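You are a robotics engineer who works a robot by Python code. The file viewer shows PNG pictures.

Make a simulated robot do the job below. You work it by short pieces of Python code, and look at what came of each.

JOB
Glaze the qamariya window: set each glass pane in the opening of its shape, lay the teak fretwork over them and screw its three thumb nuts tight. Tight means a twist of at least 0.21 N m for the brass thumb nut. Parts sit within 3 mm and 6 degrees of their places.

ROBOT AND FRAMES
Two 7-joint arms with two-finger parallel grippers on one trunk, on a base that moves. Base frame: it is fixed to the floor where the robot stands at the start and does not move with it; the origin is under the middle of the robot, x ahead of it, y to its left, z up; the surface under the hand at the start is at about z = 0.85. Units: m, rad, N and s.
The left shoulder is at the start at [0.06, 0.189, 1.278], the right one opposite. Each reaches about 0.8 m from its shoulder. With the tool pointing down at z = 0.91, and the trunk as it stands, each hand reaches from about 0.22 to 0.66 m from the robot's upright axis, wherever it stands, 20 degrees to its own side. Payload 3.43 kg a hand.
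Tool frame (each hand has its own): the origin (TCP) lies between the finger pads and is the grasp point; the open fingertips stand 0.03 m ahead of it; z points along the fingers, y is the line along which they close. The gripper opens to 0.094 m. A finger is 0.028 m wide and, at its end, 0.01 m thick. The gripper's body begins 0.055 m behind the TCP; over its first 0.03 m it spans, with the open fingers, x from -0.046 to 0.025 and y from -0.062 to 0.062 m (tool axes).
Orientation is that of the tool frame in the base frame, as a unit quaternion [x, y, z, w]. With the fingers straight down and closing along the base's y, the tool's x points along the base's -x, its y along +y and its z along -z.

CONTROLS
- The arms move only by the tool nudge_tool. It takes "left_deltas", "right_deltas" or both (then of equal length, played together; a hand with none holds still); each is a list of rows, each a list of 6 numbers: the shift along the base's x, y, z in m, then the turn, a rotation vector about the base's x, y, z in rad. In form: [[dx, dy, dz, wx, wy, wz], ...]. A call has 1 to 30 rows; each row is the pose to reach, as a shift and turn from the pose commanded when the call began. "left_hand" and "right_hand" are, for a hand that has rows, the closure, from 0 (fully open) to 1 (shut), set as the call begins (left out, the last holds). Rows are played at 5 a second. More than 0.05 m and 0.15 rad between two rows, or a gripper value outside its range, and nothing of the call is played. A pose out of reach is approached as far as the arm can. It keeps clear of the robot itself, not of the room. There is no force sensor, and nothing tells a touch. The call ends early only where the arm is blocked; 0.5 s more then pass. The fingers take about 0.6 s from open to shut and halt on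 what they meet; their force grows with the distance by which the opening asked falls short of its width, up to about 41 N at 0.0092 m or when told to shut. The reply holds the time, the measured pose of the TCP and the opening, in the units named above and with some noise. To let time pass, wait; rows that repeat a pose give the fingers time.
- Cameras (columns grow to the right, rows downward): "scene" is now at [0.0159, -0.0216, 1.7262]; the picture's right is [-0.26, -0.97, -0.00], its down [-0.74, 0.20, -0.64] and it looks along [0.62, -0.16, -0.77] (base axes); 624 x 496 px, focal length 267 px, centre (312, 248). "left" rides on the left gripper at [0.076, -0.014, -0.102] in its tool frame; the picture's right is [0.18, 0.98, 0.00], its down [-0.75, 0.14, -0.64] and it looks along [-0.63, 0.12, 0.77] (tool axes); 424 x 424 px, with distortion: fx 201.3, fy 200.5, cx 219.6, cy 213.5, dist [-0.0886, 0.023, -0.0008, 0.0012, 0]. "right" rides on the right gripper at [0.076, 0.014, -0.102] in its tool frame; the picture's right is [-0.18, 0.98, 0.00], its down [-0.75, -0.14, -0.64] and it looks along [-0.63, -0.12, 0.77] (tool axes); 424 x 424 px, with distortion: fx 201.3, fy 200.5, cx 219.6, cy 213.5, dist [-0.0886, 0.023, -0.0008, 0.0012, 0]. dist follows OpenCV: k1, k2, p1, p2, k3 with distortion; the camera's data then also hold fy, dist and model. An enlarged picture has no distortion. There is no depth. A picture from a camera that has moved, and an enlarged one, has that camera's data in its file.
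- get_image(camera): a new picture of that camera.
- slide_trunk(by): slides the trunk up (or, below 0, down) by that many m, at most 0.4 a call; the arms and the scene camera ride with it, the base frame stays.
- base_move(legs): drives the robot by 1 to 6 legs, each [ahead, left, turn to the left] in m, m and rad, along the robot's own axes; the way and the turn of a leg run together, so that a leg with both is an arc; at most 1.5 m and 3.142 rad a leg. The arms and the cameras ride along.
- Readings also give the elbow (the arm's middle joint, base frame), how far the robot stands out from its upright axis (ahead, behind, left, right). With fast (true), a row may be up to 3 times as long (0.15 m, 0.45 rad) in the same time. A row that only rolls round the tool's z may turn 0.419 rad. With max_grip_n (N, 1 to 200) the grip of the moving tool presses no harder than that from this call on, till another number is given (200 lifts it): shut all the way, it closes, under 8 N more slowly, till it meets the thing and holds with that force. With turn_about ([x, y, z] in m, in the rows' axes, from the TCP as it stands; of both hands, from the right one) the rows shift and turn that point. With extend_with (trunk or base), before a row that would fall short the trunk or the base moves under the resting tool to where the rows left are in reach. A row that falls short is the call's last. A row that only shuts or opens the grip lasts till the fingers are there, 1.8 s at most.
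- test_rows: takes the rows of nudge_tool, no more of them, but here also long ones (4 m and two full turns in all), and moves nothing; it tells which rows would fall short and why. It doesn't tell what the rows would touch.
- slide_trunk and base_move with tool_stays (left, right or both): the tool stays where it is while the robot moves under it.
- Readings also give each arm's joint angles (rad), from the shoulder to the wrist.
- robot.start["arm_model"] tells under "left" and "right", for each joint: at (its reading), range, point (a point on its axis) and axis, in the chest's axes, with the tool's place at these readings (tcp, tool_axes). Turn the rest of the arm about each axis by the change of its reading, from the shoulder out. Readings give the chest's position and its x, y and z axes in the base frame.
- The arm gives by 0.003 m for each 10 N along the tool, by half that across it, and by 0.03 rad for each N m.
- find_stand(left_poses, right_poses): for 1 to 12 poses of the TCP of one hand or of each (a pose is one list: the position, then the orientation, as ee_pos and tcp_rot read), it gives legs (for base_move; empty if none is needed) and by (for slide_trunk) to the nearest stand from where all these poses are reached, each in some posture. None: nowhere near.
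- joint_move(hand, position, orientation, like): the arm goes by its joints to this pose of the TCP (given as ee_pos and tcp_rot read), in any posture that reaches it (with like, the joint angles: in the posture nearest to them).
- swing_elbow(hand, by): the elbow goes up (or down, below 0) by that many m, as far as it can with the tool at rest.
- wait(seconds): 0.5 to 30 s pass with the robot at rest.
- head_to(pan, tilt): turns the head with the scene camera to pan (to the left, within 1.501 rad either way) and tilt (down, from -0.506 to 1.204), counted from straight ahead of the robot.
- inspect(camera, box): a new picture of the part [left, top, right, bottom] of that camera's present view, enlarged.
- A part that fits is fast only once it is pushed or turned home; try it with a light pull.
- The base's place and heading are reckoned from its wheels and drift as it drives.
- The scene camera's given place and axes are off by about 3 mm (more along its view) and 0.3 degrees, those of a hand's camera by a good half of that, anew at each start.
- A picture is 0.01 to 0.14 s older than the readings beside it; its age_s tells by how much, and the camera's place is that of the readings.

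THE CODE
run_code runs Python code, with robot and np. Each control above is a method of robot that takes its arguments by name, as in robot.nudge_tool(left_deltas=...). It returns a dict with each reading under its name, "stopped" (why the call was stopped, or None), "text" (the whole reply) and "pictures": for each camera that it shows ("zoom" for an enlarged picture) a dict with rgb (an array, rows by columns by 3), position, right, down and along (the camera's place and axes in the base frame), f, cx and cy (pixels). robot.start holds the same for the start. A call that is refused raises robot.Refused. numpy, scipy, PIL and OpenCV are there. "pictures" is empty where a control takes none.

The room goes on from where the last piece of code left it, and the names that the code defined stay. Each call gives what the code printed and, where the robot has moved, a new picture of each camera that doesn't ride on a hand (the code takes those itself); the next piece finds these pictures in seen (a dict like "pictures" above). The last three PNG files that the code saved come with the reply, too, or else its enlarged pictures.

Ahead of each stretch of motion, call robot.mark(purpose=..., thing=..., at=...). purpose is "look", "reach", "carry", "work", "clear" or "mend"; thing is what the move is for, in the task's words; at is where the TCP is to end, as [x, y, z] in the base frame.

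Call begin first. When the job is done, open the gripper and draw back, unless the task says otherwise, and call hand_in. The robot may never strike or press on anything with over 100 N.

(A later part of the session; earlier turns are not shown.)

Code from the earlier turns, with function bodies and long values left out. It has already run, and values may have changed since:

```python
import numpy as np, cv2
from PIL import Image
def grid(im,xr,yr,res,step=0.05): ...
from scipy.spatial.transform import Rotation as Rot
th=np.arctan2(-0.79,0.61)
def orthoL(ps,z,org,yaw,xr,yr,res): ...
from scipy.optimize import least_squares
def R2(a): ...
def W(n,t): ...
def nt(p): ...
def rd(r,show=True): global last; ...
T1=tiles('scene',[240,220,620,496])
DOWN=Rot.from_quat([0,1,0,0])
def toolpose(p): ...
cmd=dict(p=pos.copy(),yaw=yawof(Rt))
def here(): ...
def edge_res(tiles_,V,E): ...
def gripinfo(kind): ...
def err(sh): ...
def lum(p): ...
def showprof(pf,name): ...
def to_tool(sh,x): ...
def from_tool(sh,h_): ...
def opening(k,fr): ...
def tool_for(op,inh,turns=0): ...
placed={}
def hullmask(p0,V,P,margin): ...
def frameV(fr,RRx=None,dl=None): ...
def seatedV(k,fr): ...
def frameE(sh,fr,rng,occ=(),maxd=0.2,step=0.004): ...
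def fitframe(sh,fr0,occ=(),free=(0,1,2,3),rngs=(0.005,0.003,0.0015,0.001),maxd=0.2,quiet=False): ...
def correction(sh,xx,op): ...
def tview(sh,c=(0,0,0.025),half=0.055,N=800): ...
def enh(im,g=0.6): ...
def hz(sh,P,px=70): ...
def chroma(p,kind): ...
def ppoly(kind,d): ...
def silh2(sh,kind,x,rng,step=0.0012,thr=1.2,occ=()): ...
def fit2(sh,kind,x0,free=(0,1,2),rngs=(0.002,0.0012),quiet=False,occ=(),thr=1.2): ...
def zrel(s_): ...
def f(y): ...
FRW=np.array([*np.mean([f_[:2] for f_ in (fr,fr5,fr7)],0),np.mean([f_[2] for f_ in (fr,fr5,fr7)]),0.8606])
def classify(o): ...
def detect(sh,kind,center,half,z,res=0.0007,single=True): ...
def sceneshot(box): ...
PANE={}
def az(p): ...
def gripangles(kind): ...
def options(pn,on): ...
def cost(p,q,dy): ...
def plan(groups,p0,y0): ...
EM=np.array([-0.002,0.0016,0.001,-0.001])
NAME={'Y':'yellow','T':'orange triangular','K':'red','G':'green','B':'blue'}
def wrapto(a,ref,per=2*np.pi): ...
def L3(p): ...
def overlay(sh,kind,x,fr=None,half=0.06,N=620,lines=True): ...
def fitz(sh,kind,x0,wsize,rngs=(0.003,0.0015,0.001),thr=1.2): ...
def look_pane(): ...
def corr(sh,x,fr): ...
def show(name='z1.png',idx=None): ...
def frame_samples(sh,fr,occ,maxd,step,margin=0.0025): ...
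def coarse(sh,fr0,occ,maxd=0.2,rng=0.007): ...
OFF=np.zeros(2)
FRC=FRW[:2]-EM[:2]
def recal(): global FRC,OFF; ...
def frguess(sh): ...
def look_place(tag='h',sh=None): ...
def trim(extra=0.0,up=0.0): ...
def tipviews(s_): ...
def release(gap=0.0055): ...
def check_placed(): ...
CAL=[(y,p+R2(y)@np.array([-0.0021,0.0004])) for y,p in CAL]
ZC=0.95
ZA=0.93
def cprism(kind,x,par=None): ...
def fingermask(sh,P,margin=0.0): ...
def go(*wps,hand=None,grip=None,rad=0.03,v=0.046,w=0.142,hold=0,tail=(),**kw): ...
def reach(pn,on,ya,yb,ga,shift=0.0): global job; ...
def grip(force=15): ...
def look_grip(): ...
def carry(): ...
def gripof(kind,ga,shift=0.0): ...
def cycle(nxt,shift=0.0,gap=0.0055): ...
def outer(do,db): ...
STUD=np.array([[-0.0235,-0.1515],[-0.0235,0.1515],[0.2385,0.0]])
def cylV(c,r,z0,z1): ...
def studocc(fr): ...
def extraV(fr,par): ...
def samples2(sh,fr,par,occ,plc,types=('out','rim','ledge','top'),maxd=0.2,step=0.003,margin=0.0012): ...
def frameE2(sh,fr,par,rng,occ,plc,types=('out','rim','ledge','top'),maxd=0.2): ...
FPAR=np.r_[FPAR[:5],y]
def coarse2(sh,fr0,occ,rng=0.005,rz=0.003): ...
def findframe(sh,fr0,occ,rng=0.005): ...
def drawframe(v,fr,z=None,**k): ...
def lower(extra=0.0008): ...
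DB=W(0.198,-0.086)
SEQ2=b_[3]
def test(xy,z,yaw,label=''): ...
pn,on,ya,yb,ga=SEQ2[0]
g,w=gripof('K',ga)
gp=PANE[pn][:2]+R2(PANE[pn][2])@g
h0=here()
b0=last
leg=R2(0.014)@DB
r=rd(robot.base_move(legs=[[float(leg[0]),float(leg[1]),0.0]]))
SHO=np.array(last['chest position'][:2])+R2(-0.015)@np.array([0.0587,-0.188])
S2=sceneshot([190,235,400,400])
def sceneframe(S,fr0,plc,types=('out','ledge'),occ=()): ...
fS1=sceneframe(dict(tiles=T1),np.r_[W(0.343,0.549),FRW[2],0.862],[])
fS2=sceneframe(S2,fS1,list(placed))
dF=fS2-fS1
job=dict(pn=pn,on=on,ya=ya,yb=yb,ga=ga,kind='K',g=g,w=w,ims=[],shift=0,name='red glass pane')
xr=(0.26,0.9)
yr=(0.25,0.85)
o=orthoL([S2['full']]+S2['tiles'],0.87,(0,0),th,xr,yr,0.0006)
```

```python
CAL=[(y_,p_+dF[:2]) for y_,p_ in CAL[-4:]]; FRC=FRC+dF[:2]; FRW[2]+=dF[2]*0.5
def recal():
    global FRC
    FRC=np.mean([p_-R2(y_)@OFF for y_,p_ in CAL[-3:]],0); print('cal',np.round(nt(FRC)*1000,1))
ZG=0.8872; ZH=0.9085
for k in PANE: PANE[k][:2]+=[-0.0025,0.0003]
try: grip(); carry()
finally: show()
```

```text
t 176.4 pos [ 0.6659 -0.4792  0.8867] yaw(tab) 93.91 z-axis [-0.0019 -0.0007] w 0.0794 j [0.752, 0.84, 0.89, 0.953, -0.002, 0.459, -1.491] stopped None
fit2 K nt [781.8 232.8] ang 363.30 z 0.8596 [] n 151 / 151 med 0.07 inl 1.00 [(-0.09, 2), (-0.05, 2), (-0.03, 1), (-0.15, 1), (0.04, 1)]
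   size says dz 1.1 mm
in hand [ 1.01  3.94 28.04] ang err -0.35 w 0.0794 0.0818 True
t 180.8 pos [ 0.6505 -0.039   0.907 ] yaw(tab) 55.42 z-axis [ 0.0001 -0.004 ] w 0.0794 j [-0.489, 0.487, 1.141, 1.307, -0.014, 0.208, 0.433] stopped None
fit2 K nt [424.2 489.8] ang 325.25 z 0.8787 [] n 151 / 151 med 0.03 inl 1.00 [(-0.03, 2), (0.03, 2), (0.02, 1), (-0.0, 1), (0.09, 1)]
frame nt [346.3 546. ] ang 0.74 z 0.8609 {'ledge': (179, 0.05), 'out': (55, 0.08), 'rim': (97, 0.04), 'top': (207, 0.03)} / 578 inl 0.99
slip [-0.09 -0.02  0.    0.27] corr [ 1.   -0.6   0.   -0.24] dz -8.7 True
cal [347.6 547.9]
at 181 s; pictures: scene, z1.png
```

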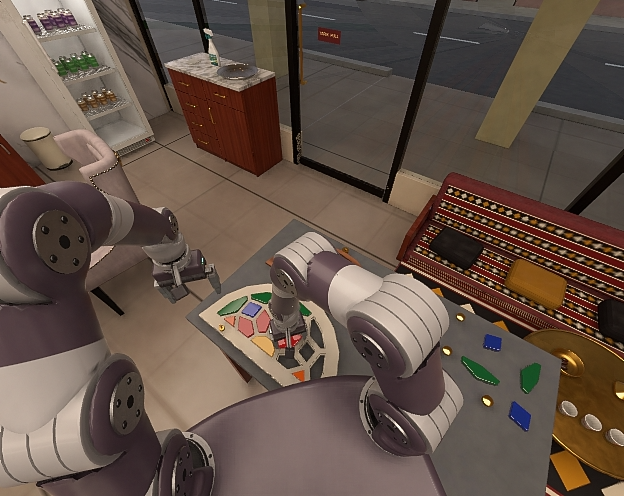

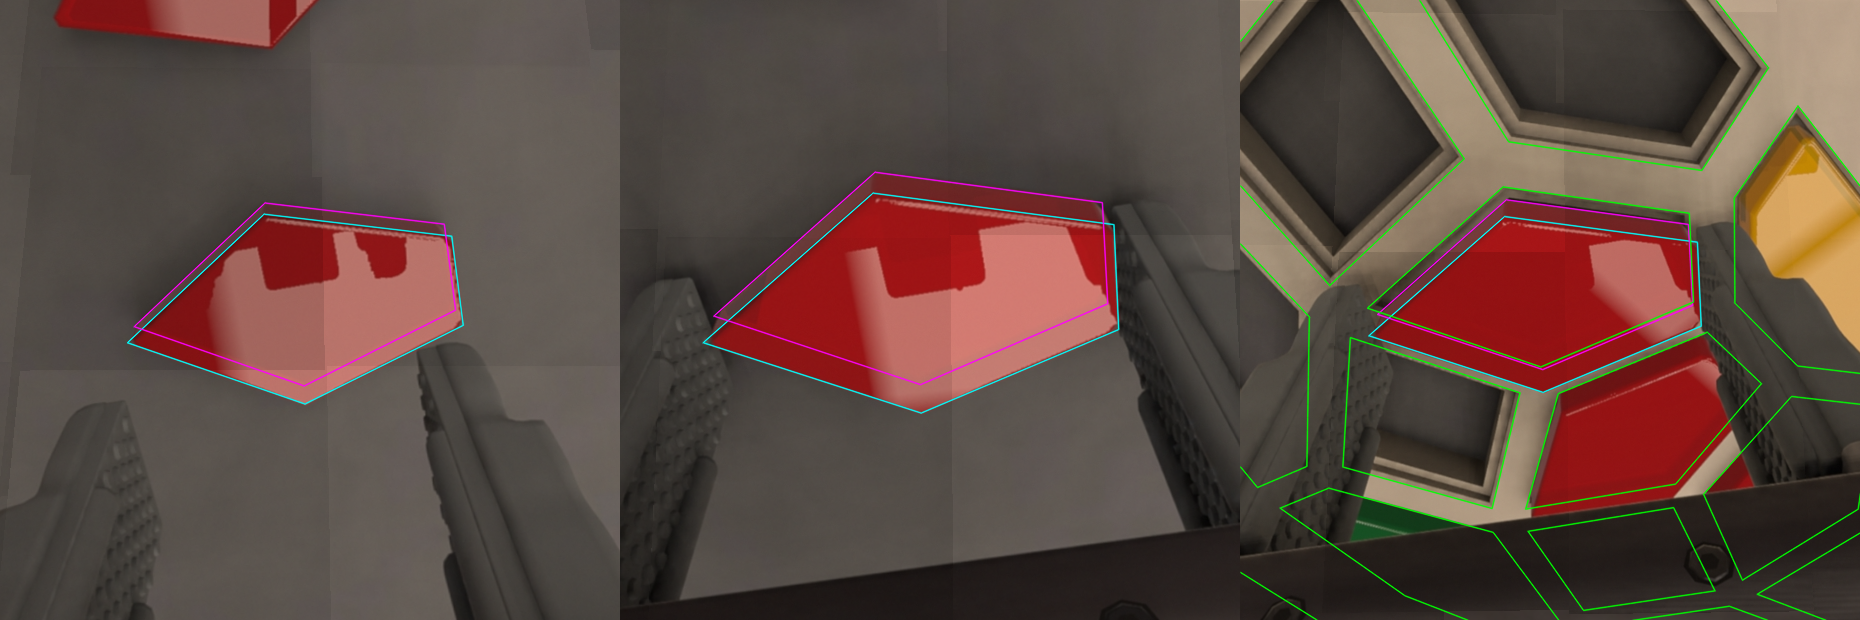

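```python
cycle(SEQ2[1],shift=0.005)
```

```text
fit2 K nt [425.9 491.2] ang 324.74 z 0.8725 [] n 151 / 151 med 0.03 inl 1.00 [(-0.0, 2), (0.03, 2), (0.04, 1), (0.02, 1), (0.06, 1)]
frame nt [347.2 547.2] ang 0.67 z 0.8621 {'ledge': (162, 0.04), 'out': (44, 0.03), 'rim': (94, 0.02), 'top': (192, 0.03)} / 529 inl 0.99
slip [-0.08 -0.07  0.    0.34] corr [ 0.27 -0.16  0.    0.28] dz -1.4 True
seat ok True
frame nt [345.9 546.4] ang 0.71 z 0.8605 {'ledge': (160, 0.05), 'out': (42, 0.05), 'rim': (93, 0.02), 'top': (210, 0.03)} / 534 inl 0.99
fit2 K nt [424.7 491. ] ang 324.62 z 0.8695 [] n 151 / 151 med 0.11 inl 1.00 [(-0.09, 2), (-0.11, 2), (-0.11, 1), (-0.11, 1), (-0.13, 1)]
PLACED K2 off [-0.09  0.45 -0.1 ] top over frame 9.6 w 0.0853 tool over frame 37.8
t 186.5 pos [ 0.6053 -0.5301  0.9298] yaw(tab) 109.20 z-axis [0. 0.] w 0.0853 j [0.942, 0.703, 0.862, 1.093, 0.002, 0.482, -1.955] stopped None
fit2 K nt [785.2 146.6] ang 379.63 z 0.8590 [] n 151 / 151 med 0.09 inl 1.00 [(-0.13, 2), (-0.06, 2), (-0.07, 1), (-0.17, 1), (0.05, 1)]
   size says dz 0.8 mm
score 0.98 moved [-1.5 -0.5  0.2] err [-2.3  2.   0.4 -5.6] True
t 189.8 pos [ 0.6052 -0.5303  0.8862] yaw(tab) 109.81 z-axis [ 0.0037 -0.0025] w 0.0793 j [0.946, 0.831, 0.89, 0.969, 0.003, 0.447, -1.969] stopped None
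fit2 K nt [786.9 145. ] ang 380.08 z 0.8596 [] n 151 / 151 med 0.13 inl 1.00 [(-0.13, 2), (-0.08, 2), (-0.12, 1), (-0.15, 1), (-0.05, 1)]
   size says dz 2.0 mm
in hand [ 5.24  3.76 27.41] ang err 0.32 w 0.0793 0.0818 True
t 194.3 pos [ 0.5924 -0.0262  0.9082] yaw(tab) 18.61 z-axis [ 0.0013 -0.0025] w 0.0793 j [-0.627, 0.365, 1.262, 1.403, -0.026, 0.112, 1.223] stopped None
fit2 K nt [376.3 454.3] ang 288.84 z 0.8810 [] n 151 / 151 med 0.03 inl 1.00 [(-0.04, 2), (0.02, 2), (-0.02, 1), (-0.02, 1), (0.02, 1)]
frame nt [346.6 548.1] ang 0.70 z 0.8614 {'ledge': (44, 0.03), 'out': (83, 0.01), 'rim': (79, 0.19), 'top': (51, 0.04)} / 258 inl 0.85
slip [-0.18  0.08  0.   -0.01] corr [ 2.7   0.26  0.   -0.15] dz -10.6 True
cal [348.5 548.6]
at 194 s; pictures: scene, z0.png, z1.png
```

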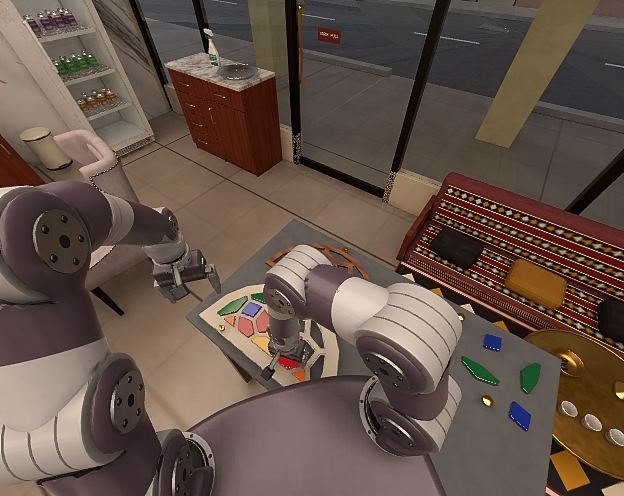

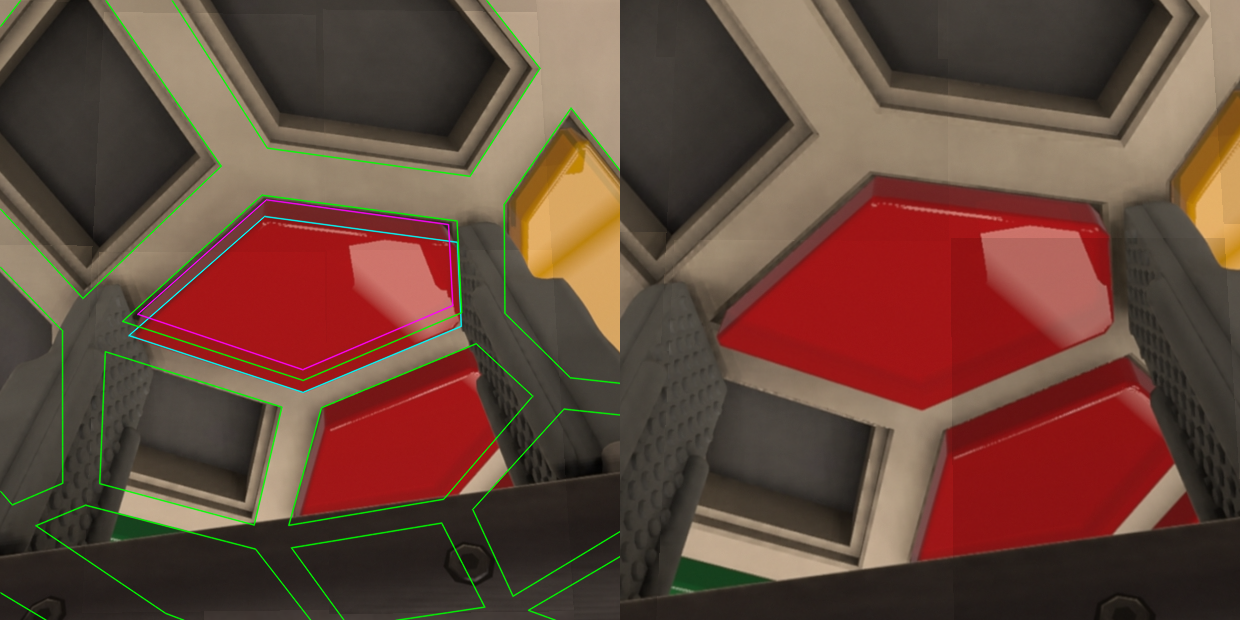

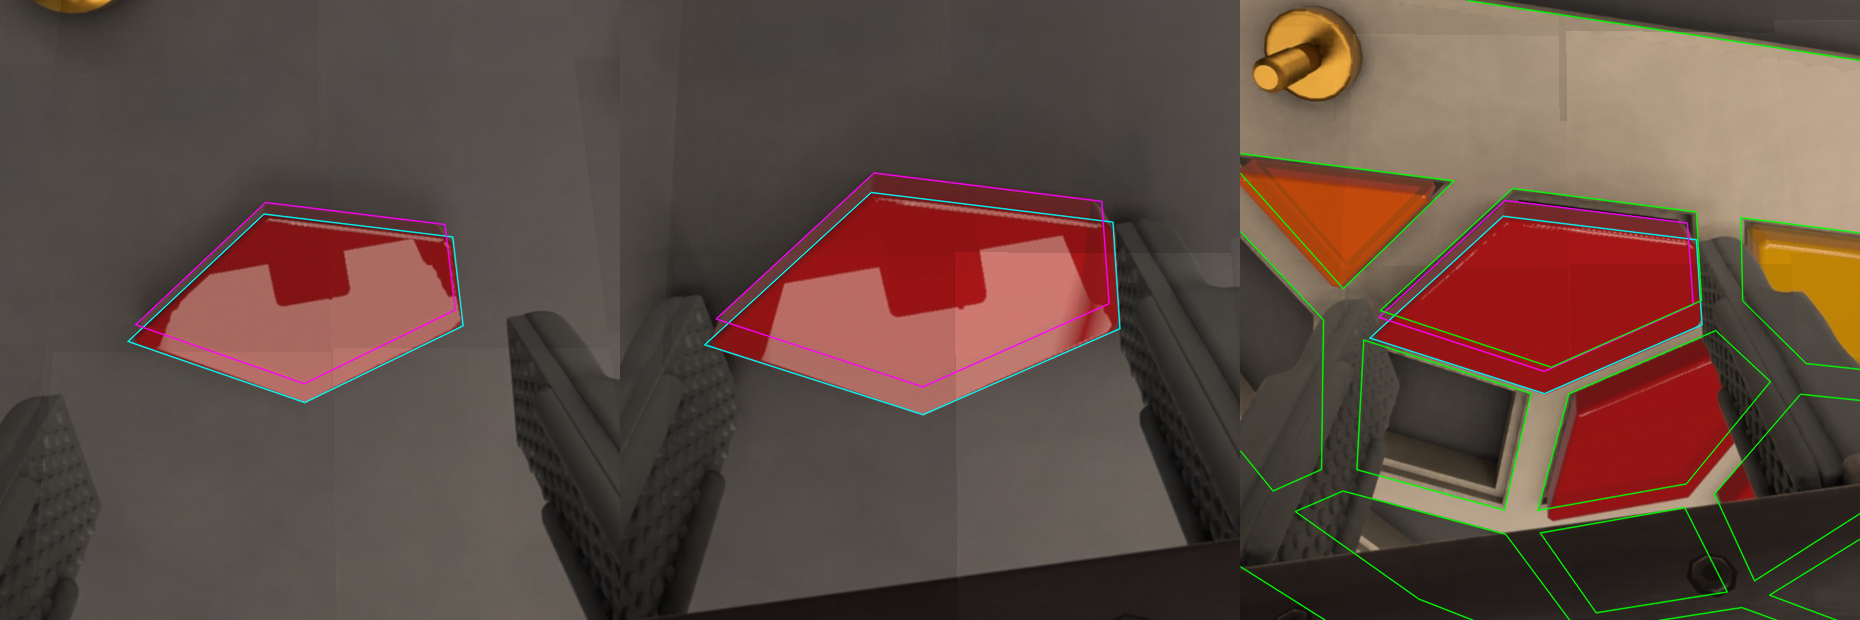

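```python
ZG=0.8877
cycle(SEQ2[2])
```

```text
fit2 K nt [378.3 456.8] ang 288.79 z 0.8710 [] n 151 / 151 med 0.05 inl 1.00 [(-0.07, 2), (-0.0, 2), (-0.03, 1), (-0.06, 1), (0.03, 1)]
frame nt [346.8 549.1] ang 0.55 z 0.8620 {'ledge': (27, 0.06), 'out': (77, 0.25), 'rim': (70, 0.07), 'top': (45, 0.1)} / 229 inl 0.74
slip [-0.21  0.11  0.   -0.07] corr [ 0.18  0.9   0.   -0.31] dz 0.0 False
seat ok False
at 196 s; pictures: scene, z1.png
```

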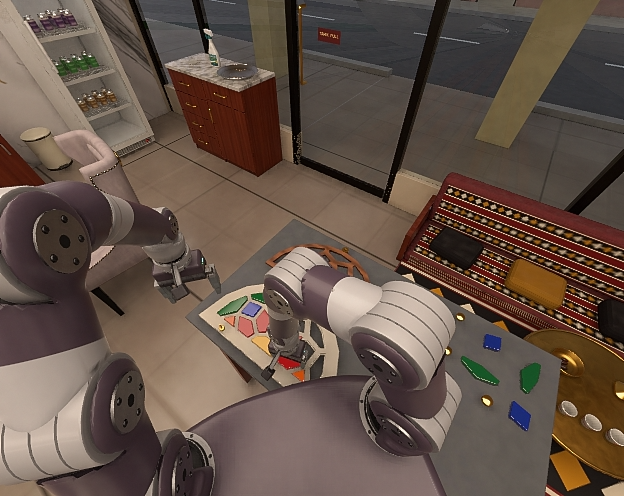

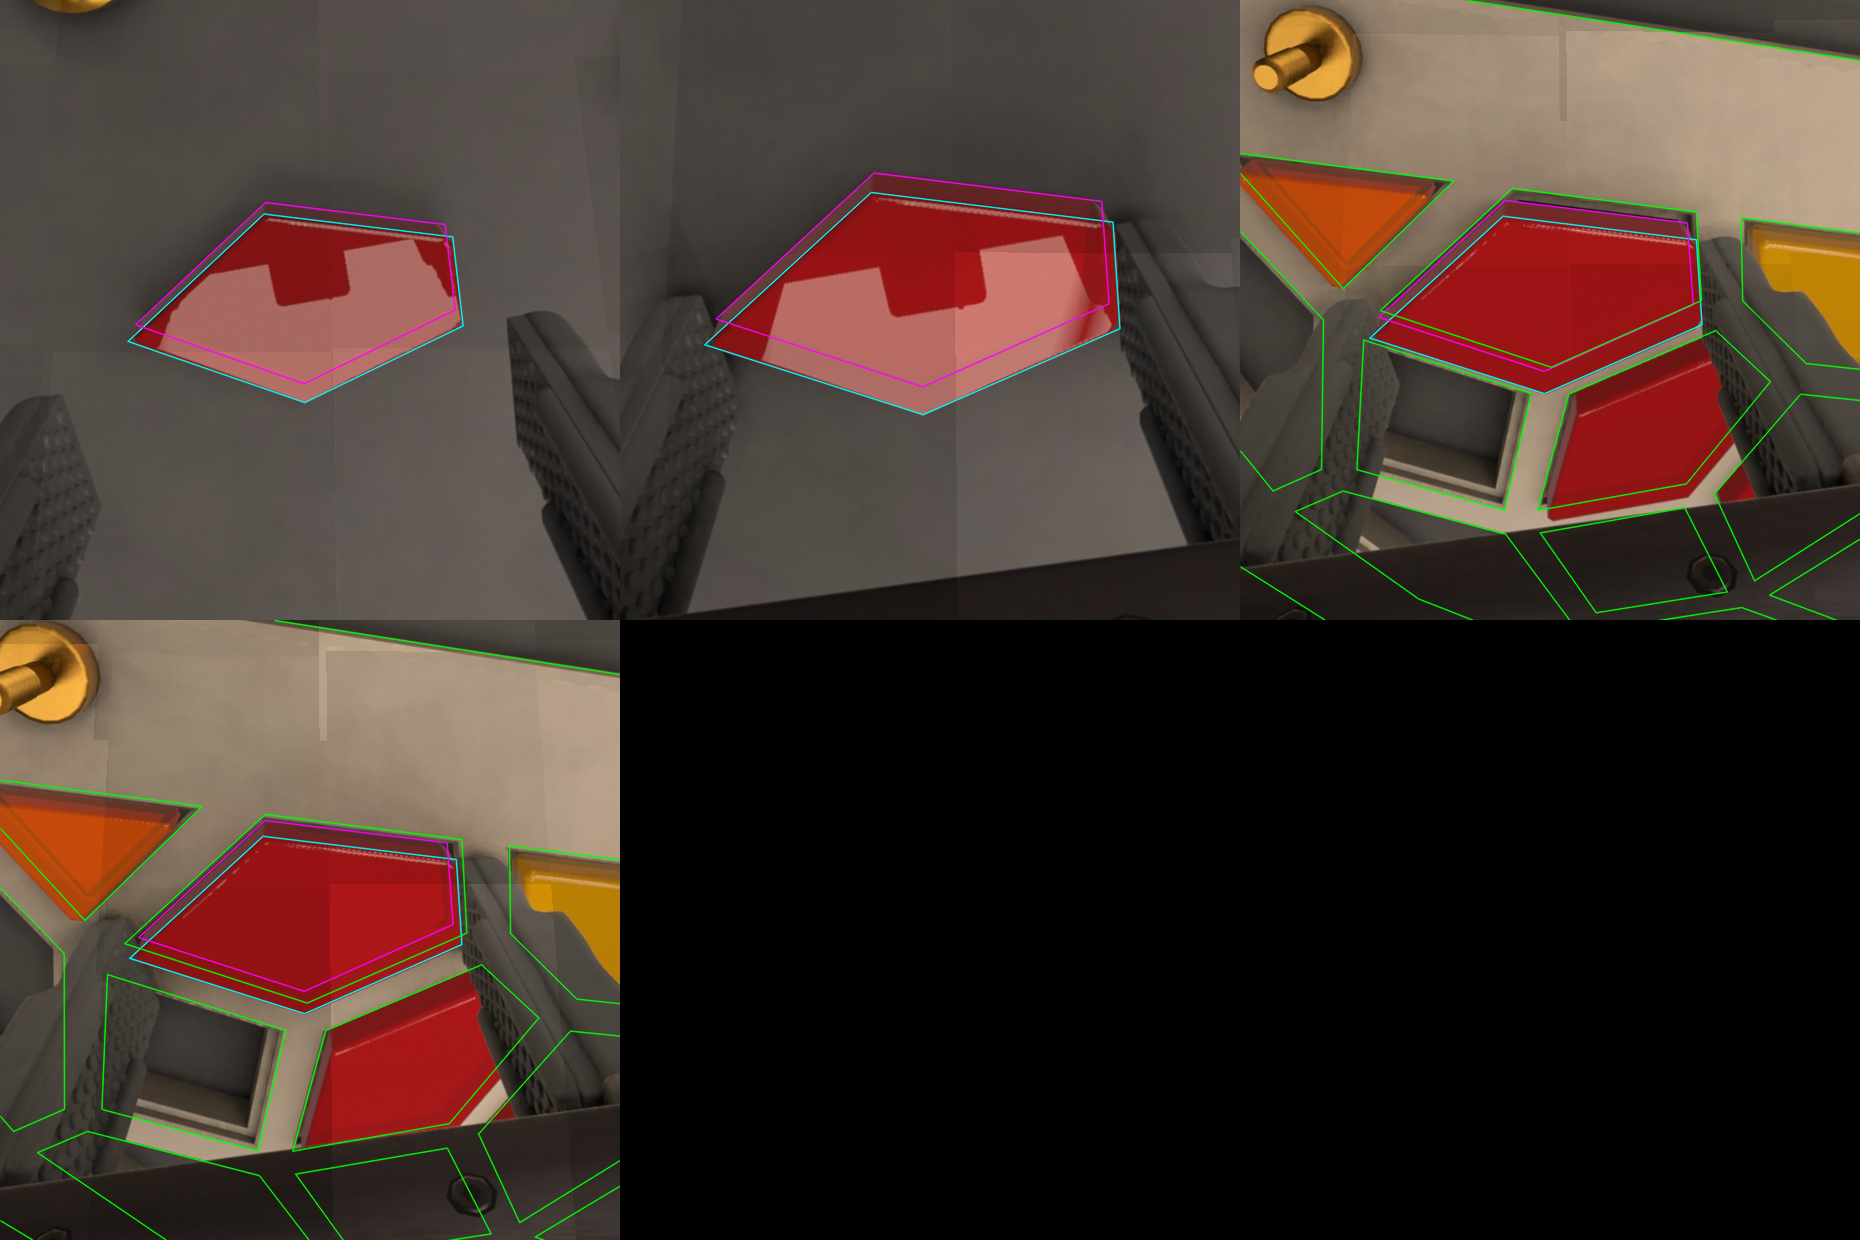

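```python
def findframe(sh,fr0,occ,rng=0.005):
    x=coarse2(sh,fr0,occ,rng); x=coarse2(sh,x,occ,0.0015,0.0015); x=np.r_[x,0,0]
    for rg in (0.0007,0.0005,0.0004):
        E=frameE2(sh,x,FPAR,rg,occ,list(placed))
        s=least_squares(lambda y:np.r_[edge_res(sh['tiles'],extraV(y,FPAR),E),y[4:]*60],x,loss='cauchy',f_scale=0.2,x_scale=np.array([1,1,10,1,10,10])*1e-3); x=s.x
    e_=s.fun[:-2]; r_=np.r_[e_,np.ones(E['tot']-len(e_))*0.5]; r_=r_ if len(e_)<0.7*E['tot'] else e_
    # level equivalent about the point under the tool
    c0=sh['pos'][:2]-x[:2]; x4=x[:4].copy(); x4[3]+=x[4]*c0[1]-x[5]*c0[0]
    print('frame nt',np.round(nt(x)*1000,1),'ang %.2f'%np.degrees(x[2]-th),'z %.4f'%x4[3],np.round(x[4:],4),{t_:(int((E['ty']==t_).sum()),round(float(np.median(abs(e_[E['ty']==t_]))),2)) for t_ in sorted(set(E['ty'].tolist()))},'/',E['tot'],'inl %.2f'%np.mean(abs(e_)<0.3))
    return x4,E,r_
look_place('s',job['sh_s'])
release(); show('z0.png',idx=[-2,-1])
try: reach(*SEQ2[2]); grip(); carry()
finally: show()
```

```text
fit2 K nt [378.3 456.8] ang 288.79 z 0.8710 [] n 151 / 151 med 0.05 inl 1.00 [(-0.07, 2), (-0.0, 2), (-0.03, 1), (-0.06, 1), (0.03, 1)]
frame nt [347.6 549.1] ang 0.33 z 0.8607 [-0.0017  0.0127] {'ledge': (27, 0.04), 'out': (77, 0.22), 'rim': (66, 0.04), 'top': (36, 0.07)} / 215 inl 0.82
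slip [-0.21  0.11  0.   -0.07] corr [ 0.37  0.49  0.   -0.53] dz -1.3 False
frame nt [346.6 548.1] ang 0.58 z 0.8626 [ 0.0026 -0.    ] {'ledge': (26, 0.03), 'out': (74, 0.02), 'rim': (64, 0.02), 'top': (53, 0.06)} / 221 inl 0.91
fit2 K nt [378.  455.8] ang 288.58 z 0.8716 [] n 151 / 151 med 0.11 inl 1.00 [(0.08, 2), (0.11, 2), (0.14, 1), (0.1, 1), (0.16, 1)]
PLACED K1 off [ 0.62 -0.63 -0.  ] top over frame 8.4 w 0.0846 tool over frame 33.8
t 201.5 pos [ 0.4076 -0.5694  0.9284] yaw(tab) 84.96 z-axis [-0.0006  0.0019] w 0.0846 j [1.44, 0.984, 0.188, 1.751, 0.0, 0.218, -2.026] stopped None
fit2 G nt [702.  -25.6] ang 355.17 z 0.8581 [] n 189 / 192 med 0.05 inl 1.00 [(-0.05, 2), (0.05, 2), (0.01, 1), (-0.05, 1), (-0.0, 1), (0.02, 1)]
   size says dz 0.0 mm
score 0.98 moved [-0.1 -0.3  0.3] err [-2.4  1.6 -0.9 -2.4] True
t 205.0 pos [ 0.4092 -0.5694  0.8871] yaw(tab) 85.32 z-axis [0. 0.] w 0.0444 j [1.436, 1.101, 0.206, 1.663, 0.0, 0.171, -2.028] stopped None
fit2 G nt [703.2 -24.8] ang 355.03 z 0.8583 [] n 174 / 178 med 0.08 inl 0.99 [(-0.1, 2), (-0.02, 2), (-0.04, 1), (-0.12, 1), None, (-0.07, 1)]
   size says dz 1.2 mm
in hand [ 0.68 -2.64 28.44] ang err -0.10 w 0.0444 0.0453 True
t 209.6 pos [ 0.6574 -0.1265  0.906 ] yaw(tab) 55.08 z-axis [0. 0.] w 0.0444 j [-0.216, 0.888, 0.396, 1.941, -0.007, -0.084, 0.159] stopped None
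fit2 G nt [502.4 438.6] ang 324.76 z 0.8784 [] n 176 / 178 med 0.10 inl 1.00 [(-0.23, 2), (0.3, 2), (-0.1, 1), (-0.1, 1), None, (0.0, 1)]
frame nt [346.1 547.5] ang 0.63 z 0.8612 [0.001  0.0028] {'ledge': (75, 0.03), 'out': (35, 0.02), 'rim': (88, 0.04), 'top': (139, 0.01)} / 344 inl 1.00
slip [ 0.16  0.02  0.   -0.09] corr [-1.84  0.48  0.   -0.22] dz -8.2 True
cal [348.4 548.8]
at 210 s; pictures: scene, z0.png, z1.png
```

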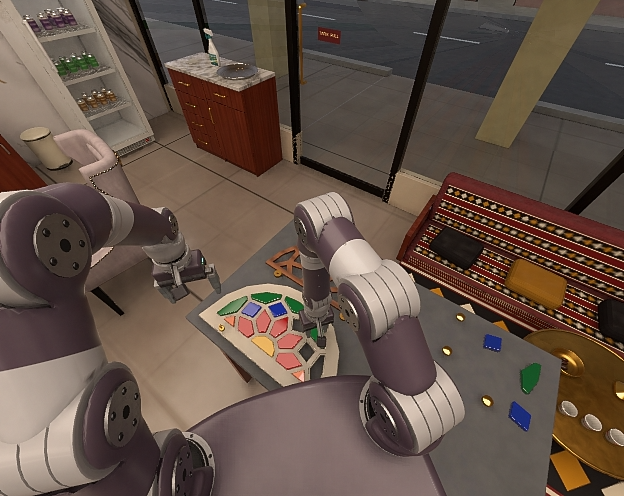

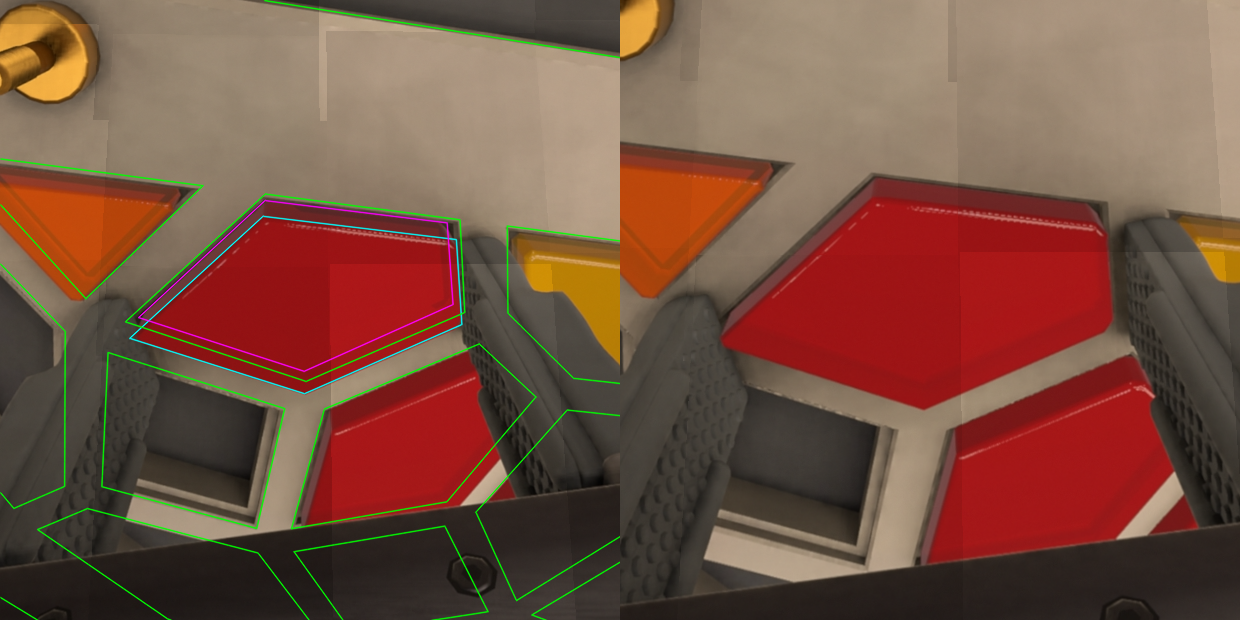

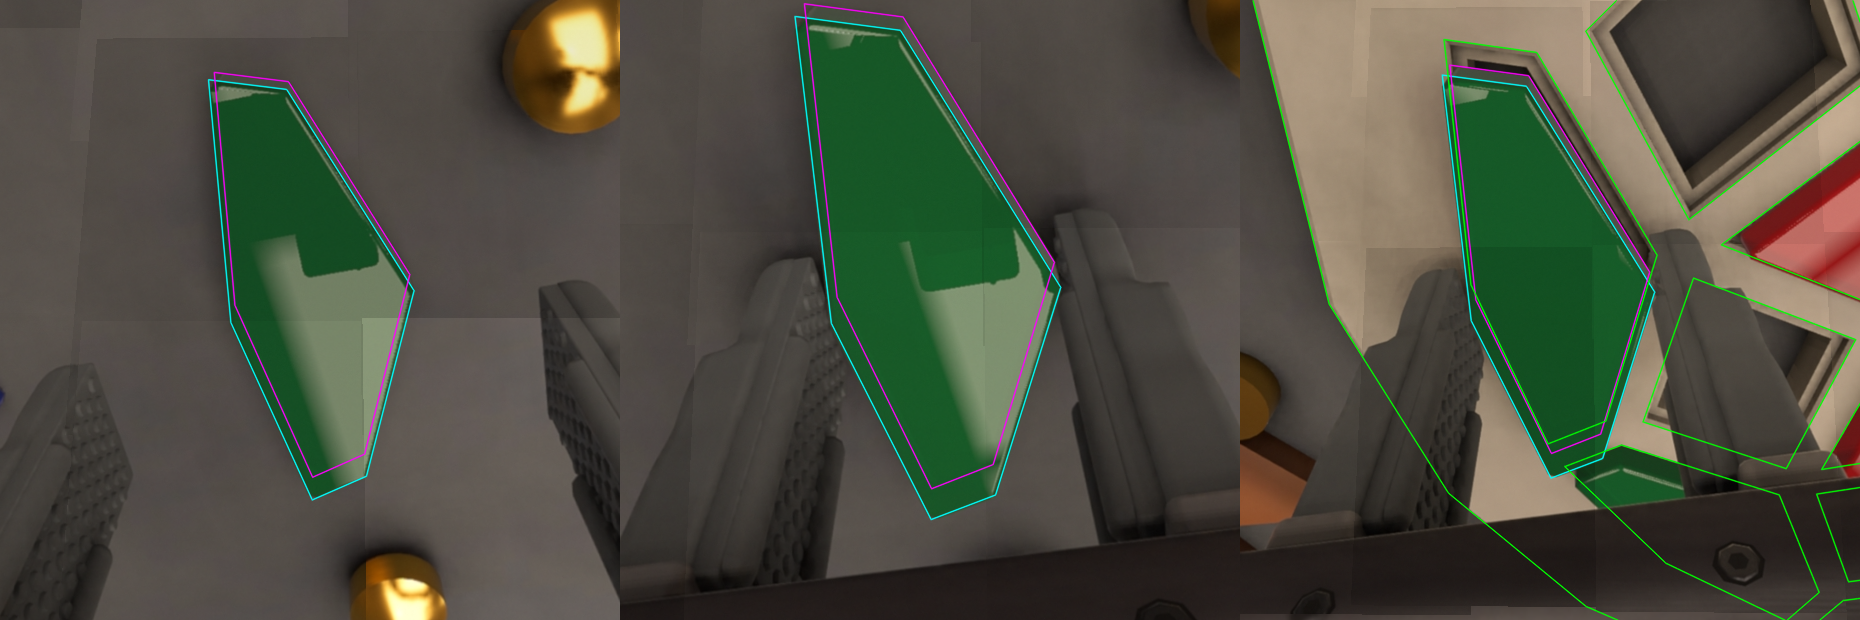

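```python
cycle(SEQ2[3],shift=0.005)
```

```text
fit2 G nt [500.9 437.8] ang 324.36 z 0.8722 [] n 174 / 178 med 0.08 inl 1.00 [(-0.15, 2), (0.2, 2), (-0.05, 1), (-0.06, 1), None, (0.02, 1)]
frame nt [346.3 547.3] ang 0.67 z 0.8618 [0.0018 0.0022] {'ledge': (74, 0.03), 'out': (35, 0.02), 'rim': (83, 0.04), 'top': (127, 0.01)} / 327 inl 1.00
slip [ 0.02 -0.02  0.   -0.04] corr [-0.06 -0.37  0.    0.28] dz -1.4 True
seat ok True
frame nt [346.2 547.7] ang 0.67 z 0.8623 [0.0016 0.0021] {'ledge': (76, 0.02), 'out': (34, 0.02), 'rim': (83, 0.04), 'top': (113, 0.01)} / 318 inl 0.99
fit2 G nt [501.1 438. ] ang 324.37 z 0.8713 [] n 137 / 179 med 0.05 inl 1.00 [None, (-0.09, 2), (-0.01, 1), (-0.06, 1), None, (-0.02, 1)]
PLACED G2 off [ 0.03  0.12 -0.3 ] top over frame 9.2 w 0.0495 tool over frame 38.6
t 216.3 pos [ 0.3588 -0.7136  0.9296] yaw(tab) -9.11 z-axis [-0.0017  0.001 ] w 0.0495 j [1.562, 1.356, -0.026, 1.066, 0.0, 0.745, -0.504] stopped None
fit2 G nt [ 778.2 -153.6] ang 260.55 z 0.8588 [] n 192 / 192 med 0.10 inl 0.95 [(-0.01, 2), (0.48, 2), (0.05, 1), (0.04, 1), (0.13, 1), (0.14, 1)]
   size says dz -1.1 mm
score 1.01 moved [-0.2 -0.1  0.1] err [-2.6  0.5  1.2  3.5] True
t 219.9 pos [ 0.359  -0.7095  0.8869] yaw(tab) -9.68 z-axis [-0.001  -0.0017] w 0.0443 j [1.564, 1.464, -0.017, 0.981, -0.002, 0.712, -0.496] stopped None
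fit2 G nt [ 779.6 -153.6] ang 260.55 z 0.8580 [] n 178 / 180 med 0.08 inl 1.00 [(-0.1, 2), (0.16, 2), (-0.01, 1), (-0.07, 1), None, (0.01, 1)]
   size says dz 0.1 mm
in hand [ 2.2  -2.6  29.25] ang err 0.41 w 0.0443 0.0453 True
t 225.2 pos [ 0.544  -0.0972  0.9073] yaw(tab) 18.50 z-axis [0. 0.] w 0.0443 j [-0.469, 0.719, 0.737, 2.058, -0.003, -0.372, 1.049] stopped None
fit2 G nt [407.9 366.5] ang 288.62 z 0.8789 [] n 180 / 180 med 0.08 inl 0.99 [(-0.13, 2), (0.31, 2), (-0.02, 1), (-0.03, 1), None, (0.05, 1)]
frame nt [347.2 547.6] ang 0.56 z 0.8618 [0.0048 0.0007] {'out': (88, 0.02), 'rim': (64, 0.05), 'top': (64, 0.03)} / 216 inl 1.00
slip [ 0.18  0.07 -0.    0.01] corr [ 0.57  1.05  0.   -0.05] dz -8.1 True
cal [348.5 549.5]
at 225 s; pictures: scene, z0.png, z1.png
```

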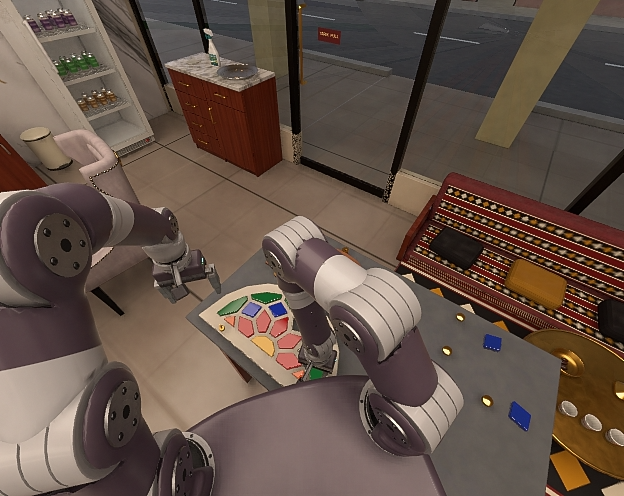

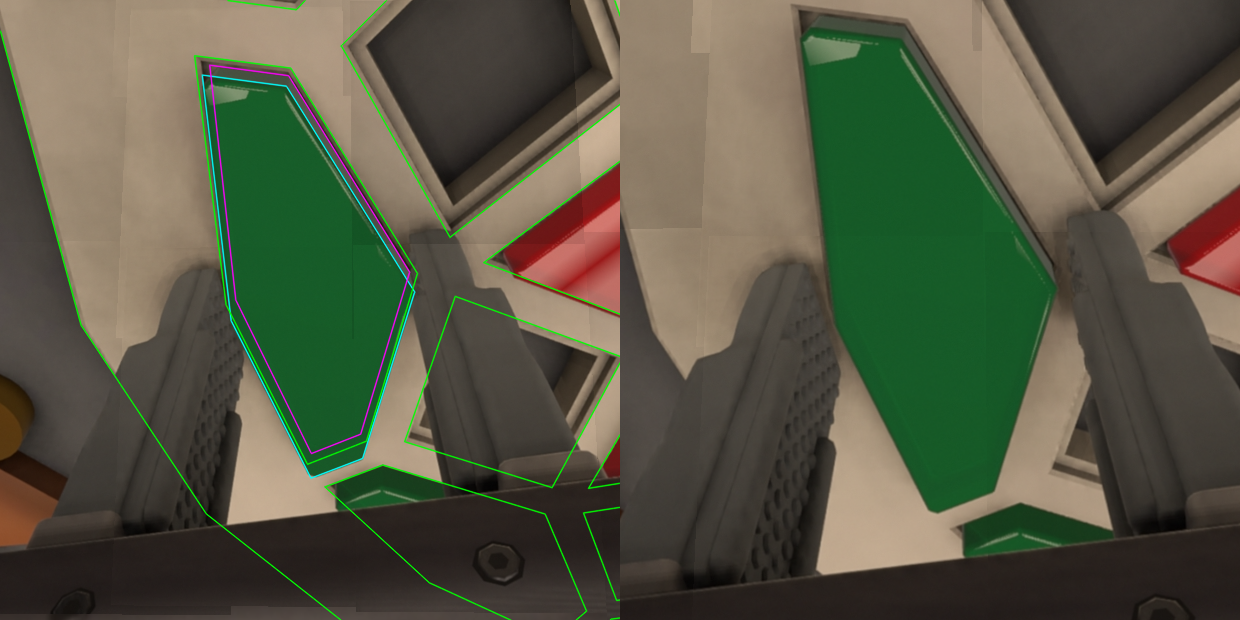

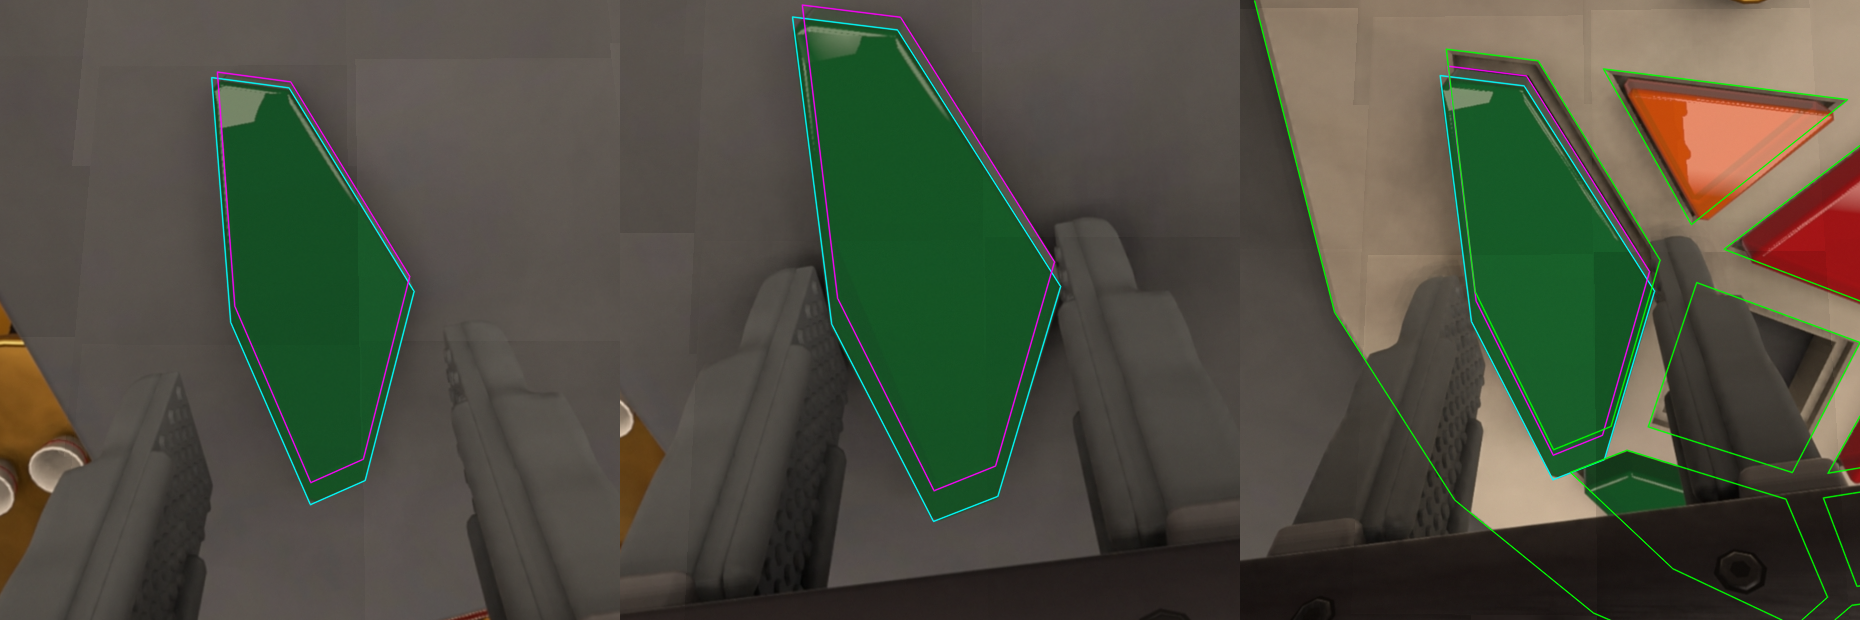

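```python
ZG=0.8872
cycle(SEQ2[4],gap=0.0043)
```

```text
fit2 G nt [407.3 368.1] ang 288.80 z 0.8706 [] n 180 / 180 med 0.06 inl 1.00 [(-0.07, 2), (0.18, 2), (0.01, 1), (-0.01, 1), None, (0.05, 1)]
frame nt [346.  548.3] ang 0.68 z 0.8611 [0.0049 0.0017] {'out': (82, 0.02), 'rim': (59, 0.05), 'top': (63, 0.03)} / 204 inl 1.00
slip [-0.08  0.04 -0.    0.03] corr [ 0.07  0.58  0.   -0.08] dz -0.5 True
seat ok True
frame nt [347. 548.] ang 0.62 z 0.8618 [0.0029 0.0001] {'ledge': (1, 0.03), 'out': (80, 0.02), 'rim': (59, 0.05), 'top': (64, 0.02)} / 204 inl 1.00
fit2 G nt [408.5 367.6] ang 288.77 z 0.8708 [] n 132 / 180 med 0.04 inl 1.00 [None, (-0.19, 2), (0.01, 1), (-0.05, 1), None, (-0.02, 1)]
PLACED G1 off [ 0.86 -0.49  0.15] top over frame 9.2 w 0.0504 tool over frame 38.3
t 228.8 pos [ 0.5014 -0.1771  0.9474] yaw(tab) 15.75 z-axis [-0.0038  0.0013] w 0.0488 j [-0.073, 0.552, 0.841, 2.283, -0.007, -0.531, 0.702] stopped None
!!! clock: 228.8
left_ee_pos: [0.7236, 0.1633, 1.169]
left_tcp_rot: [0.007, 1.0, 0.0, -0.001]
left_width: 0.094
left_joint angles: [-0.07, 0.312, 0.133, 1.967, -0.002, 0.73, 0.072]
left_elbow: [0.5177, 0.1776, 1.5546]
right_ee_pos: [0.5014, -0.1771, 0.9474]
right_tcp_rot: [0.314, 0.95, 0.0, -0.002]
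right_width: 0.0488
right_joint angles: [-0.073, 0.552, 0.841, 2.283, -0.007, -0.531, 0.702]
right_elbow: [0.6054, -0.1748, 1.4024]
right hand out of reach, approached as far as the arm can: row 4 (row 4: the arm would meet the robot's body; short by 0.008 m and 0.0 rad)
right joints allow a turn about the tool's z of: [2.269, -3.665]
trunk travel left (down, up): [-0.846, 0.144]
robot x, y, heading: [0.3046, 0.0034, -0.014]
stands out: [0.461, 0.256, 0.262, 0.262]
chest position: [0.3078, 0.0042, 1.274]
chest axes: [[0.9999, -0.0164, -0.0011], [0.0164, 0.9999, -0.0008], [0.0012, 0.0007, 1.0]]
head pan, tilt: [-0.262, 0.878]
Traceback (most recent call last):
  File "code68", line 3, in <module>
    cycle(SEQ2[4],gap=0.0043)
    ~~~~~^^^^^^^^^^^^^^^^^^^^
  File "code47", line 8, in cycle
    finally: show()
             ~~~~^^
  File "code34", line 77, in show
    else: im=np.hstack(ims)
             ~~~~~~~~~^^^^^
ValueError: need at least one array to concatenate
at 229 s; pictures: scene, z0.png
```

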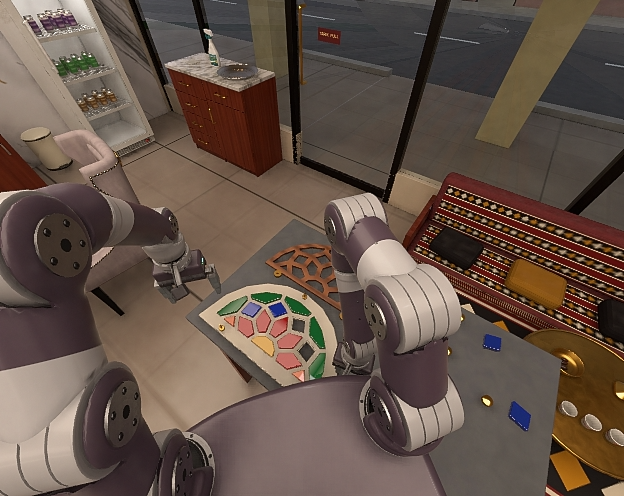

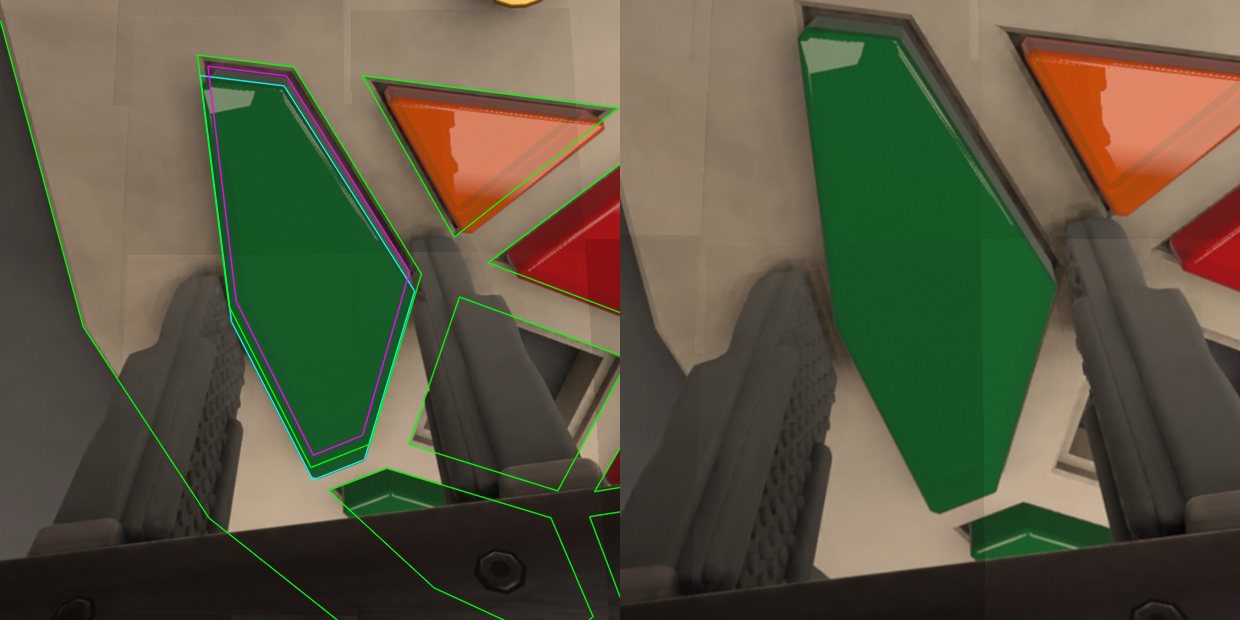

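```python
p_=robot.get_image(camera='right')['pictures']['right']; pos,Rt=toolpose(p_)
EM=np.array([-0.0022,0.0012,0.0003,-0.001])
cmd['p']=np.r_[(pos[:2]+np.array(last['right_ee_pos'][:2]))/2-EM[:2],0.947]; cmd['yaw']=th+np.radians(15.75); print(cmd)
def via(a,b,rmin=0.25):
    a=np.array(a,float);b=np.array(b,float); d=b[:2]-a[:2]; u=np.clip((SHO-a[:2])@d/(d@d),0,1); c0=a[:2]+u*d-SHO
    if np.linalg.norm(c0)>min(rmin,np.linalg.norm(a[:2]-SHO)-0.002,np.linalg.norm(b[:2]-SHO)-0.002): return []
    ra,rb=np.linalg.norm(a[:2]-SHO),np.linalg.norm(b[:2]-SHO); out=[]
    for u in np.linspace(0,1,7)[1:-1]:
        an=az(a)+(az(b)-az(a))*u; out.append(np.r_[SHO+(ra+(rb-ra)*u)*np.array([np.cos(an),np.sin(an)]),a[2:]+(b[2:]-a[2:])*u])
    return out
def travel(tg,zc,tail,**kw):
    h0=here(); a=np.r_[h0[:2],zc,h0[3]]; b=np.r_[tg[:2],zc,tg[3]]
    return go(*([a] if abs(zc-h0[2])>0.002 else []),*via(a,b),b,tg,rad=0.04,tail=tail,**kw)
def reach(pn,on,ya,yb,ga,shift=0.0):
    global job
    kind=pn[0]; g,w=gripof(kind,ga,shift); job=dict(pn=pn,on=on,ya=ya,yb=yb,ga=ga,kind=kind,g=g,w=w,ims=[],shift=shift,name=NAME[kind]+' glass pane')
    x=PANE[pn]; gp=x[:2]+R2(x[2])@g; tg=np.r_[gp,ZA,ya]-EM
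    robot.mark(purpose='reach',thing=job['name'],at=L3(np.r_[gp,0.887]))
    travel(tg,0.947,(0.003,)); look_pane()
def carry():
    assert job['okG']; inh=job['inh']; kind=job['kind']; op=opening(job['on'],np.r_[FRC+R2(job['yb'])@OFF,FRW[2]])
    yaw=wrapto(op[2]-inh[3],job['yb'],np.pi if kind=='B' else 2*np.pi); Rt=(Rot.from_euler('z',yaw)*DOWN).as_matrix()
    tg=np.r_[op[:2]-(Rt@inh[:3])[:2],ZH-0.001,yaw]
    robot.mark(purpose='carry',thing=job['name'],at=L3(np.r_[tg[:2]+EM[:2],0.898]))
    travel(tg,ZC,(0.008,0.003,0.001)); look_place()
    if job['okH']: CAL.append((job['sh_h']['cmd'][3],job['fr_h'][:2]-err(job['sh_h'])[:2])); recal()
reach(*SEQ2[4]); show()
```

```text
{'p': array([ 0.50314167, -0.17762704,  0.947     ]), 'yaw': np.float64(-0.6383787247683413)}
t 233.0 pos [ 0.2812 -0.6062  0.9291] yaw(tab) -1.16 z-axis [-0.0027 -0.0009] w 0.0488 j [1.749, 0.937, 0.394, 1.412, -0.007, 0.394, -0.826] stopped None
fit2 B nt [ 649.4 -148. ] ang 128.43 z 0.8588 [] n 140 / 140 med 0.06 inl 1.00 [(-0.07, 1), (0.06, 1), (-0.06, 2), (0.04, 1)]
   size says dz 0.1 mm
score 1.03 moved [ 0.4 -0.3  0.1] err [-1.9 -0.8 -0.2 -7.3] True
at 233 s; pictures: scene, z1.png
```

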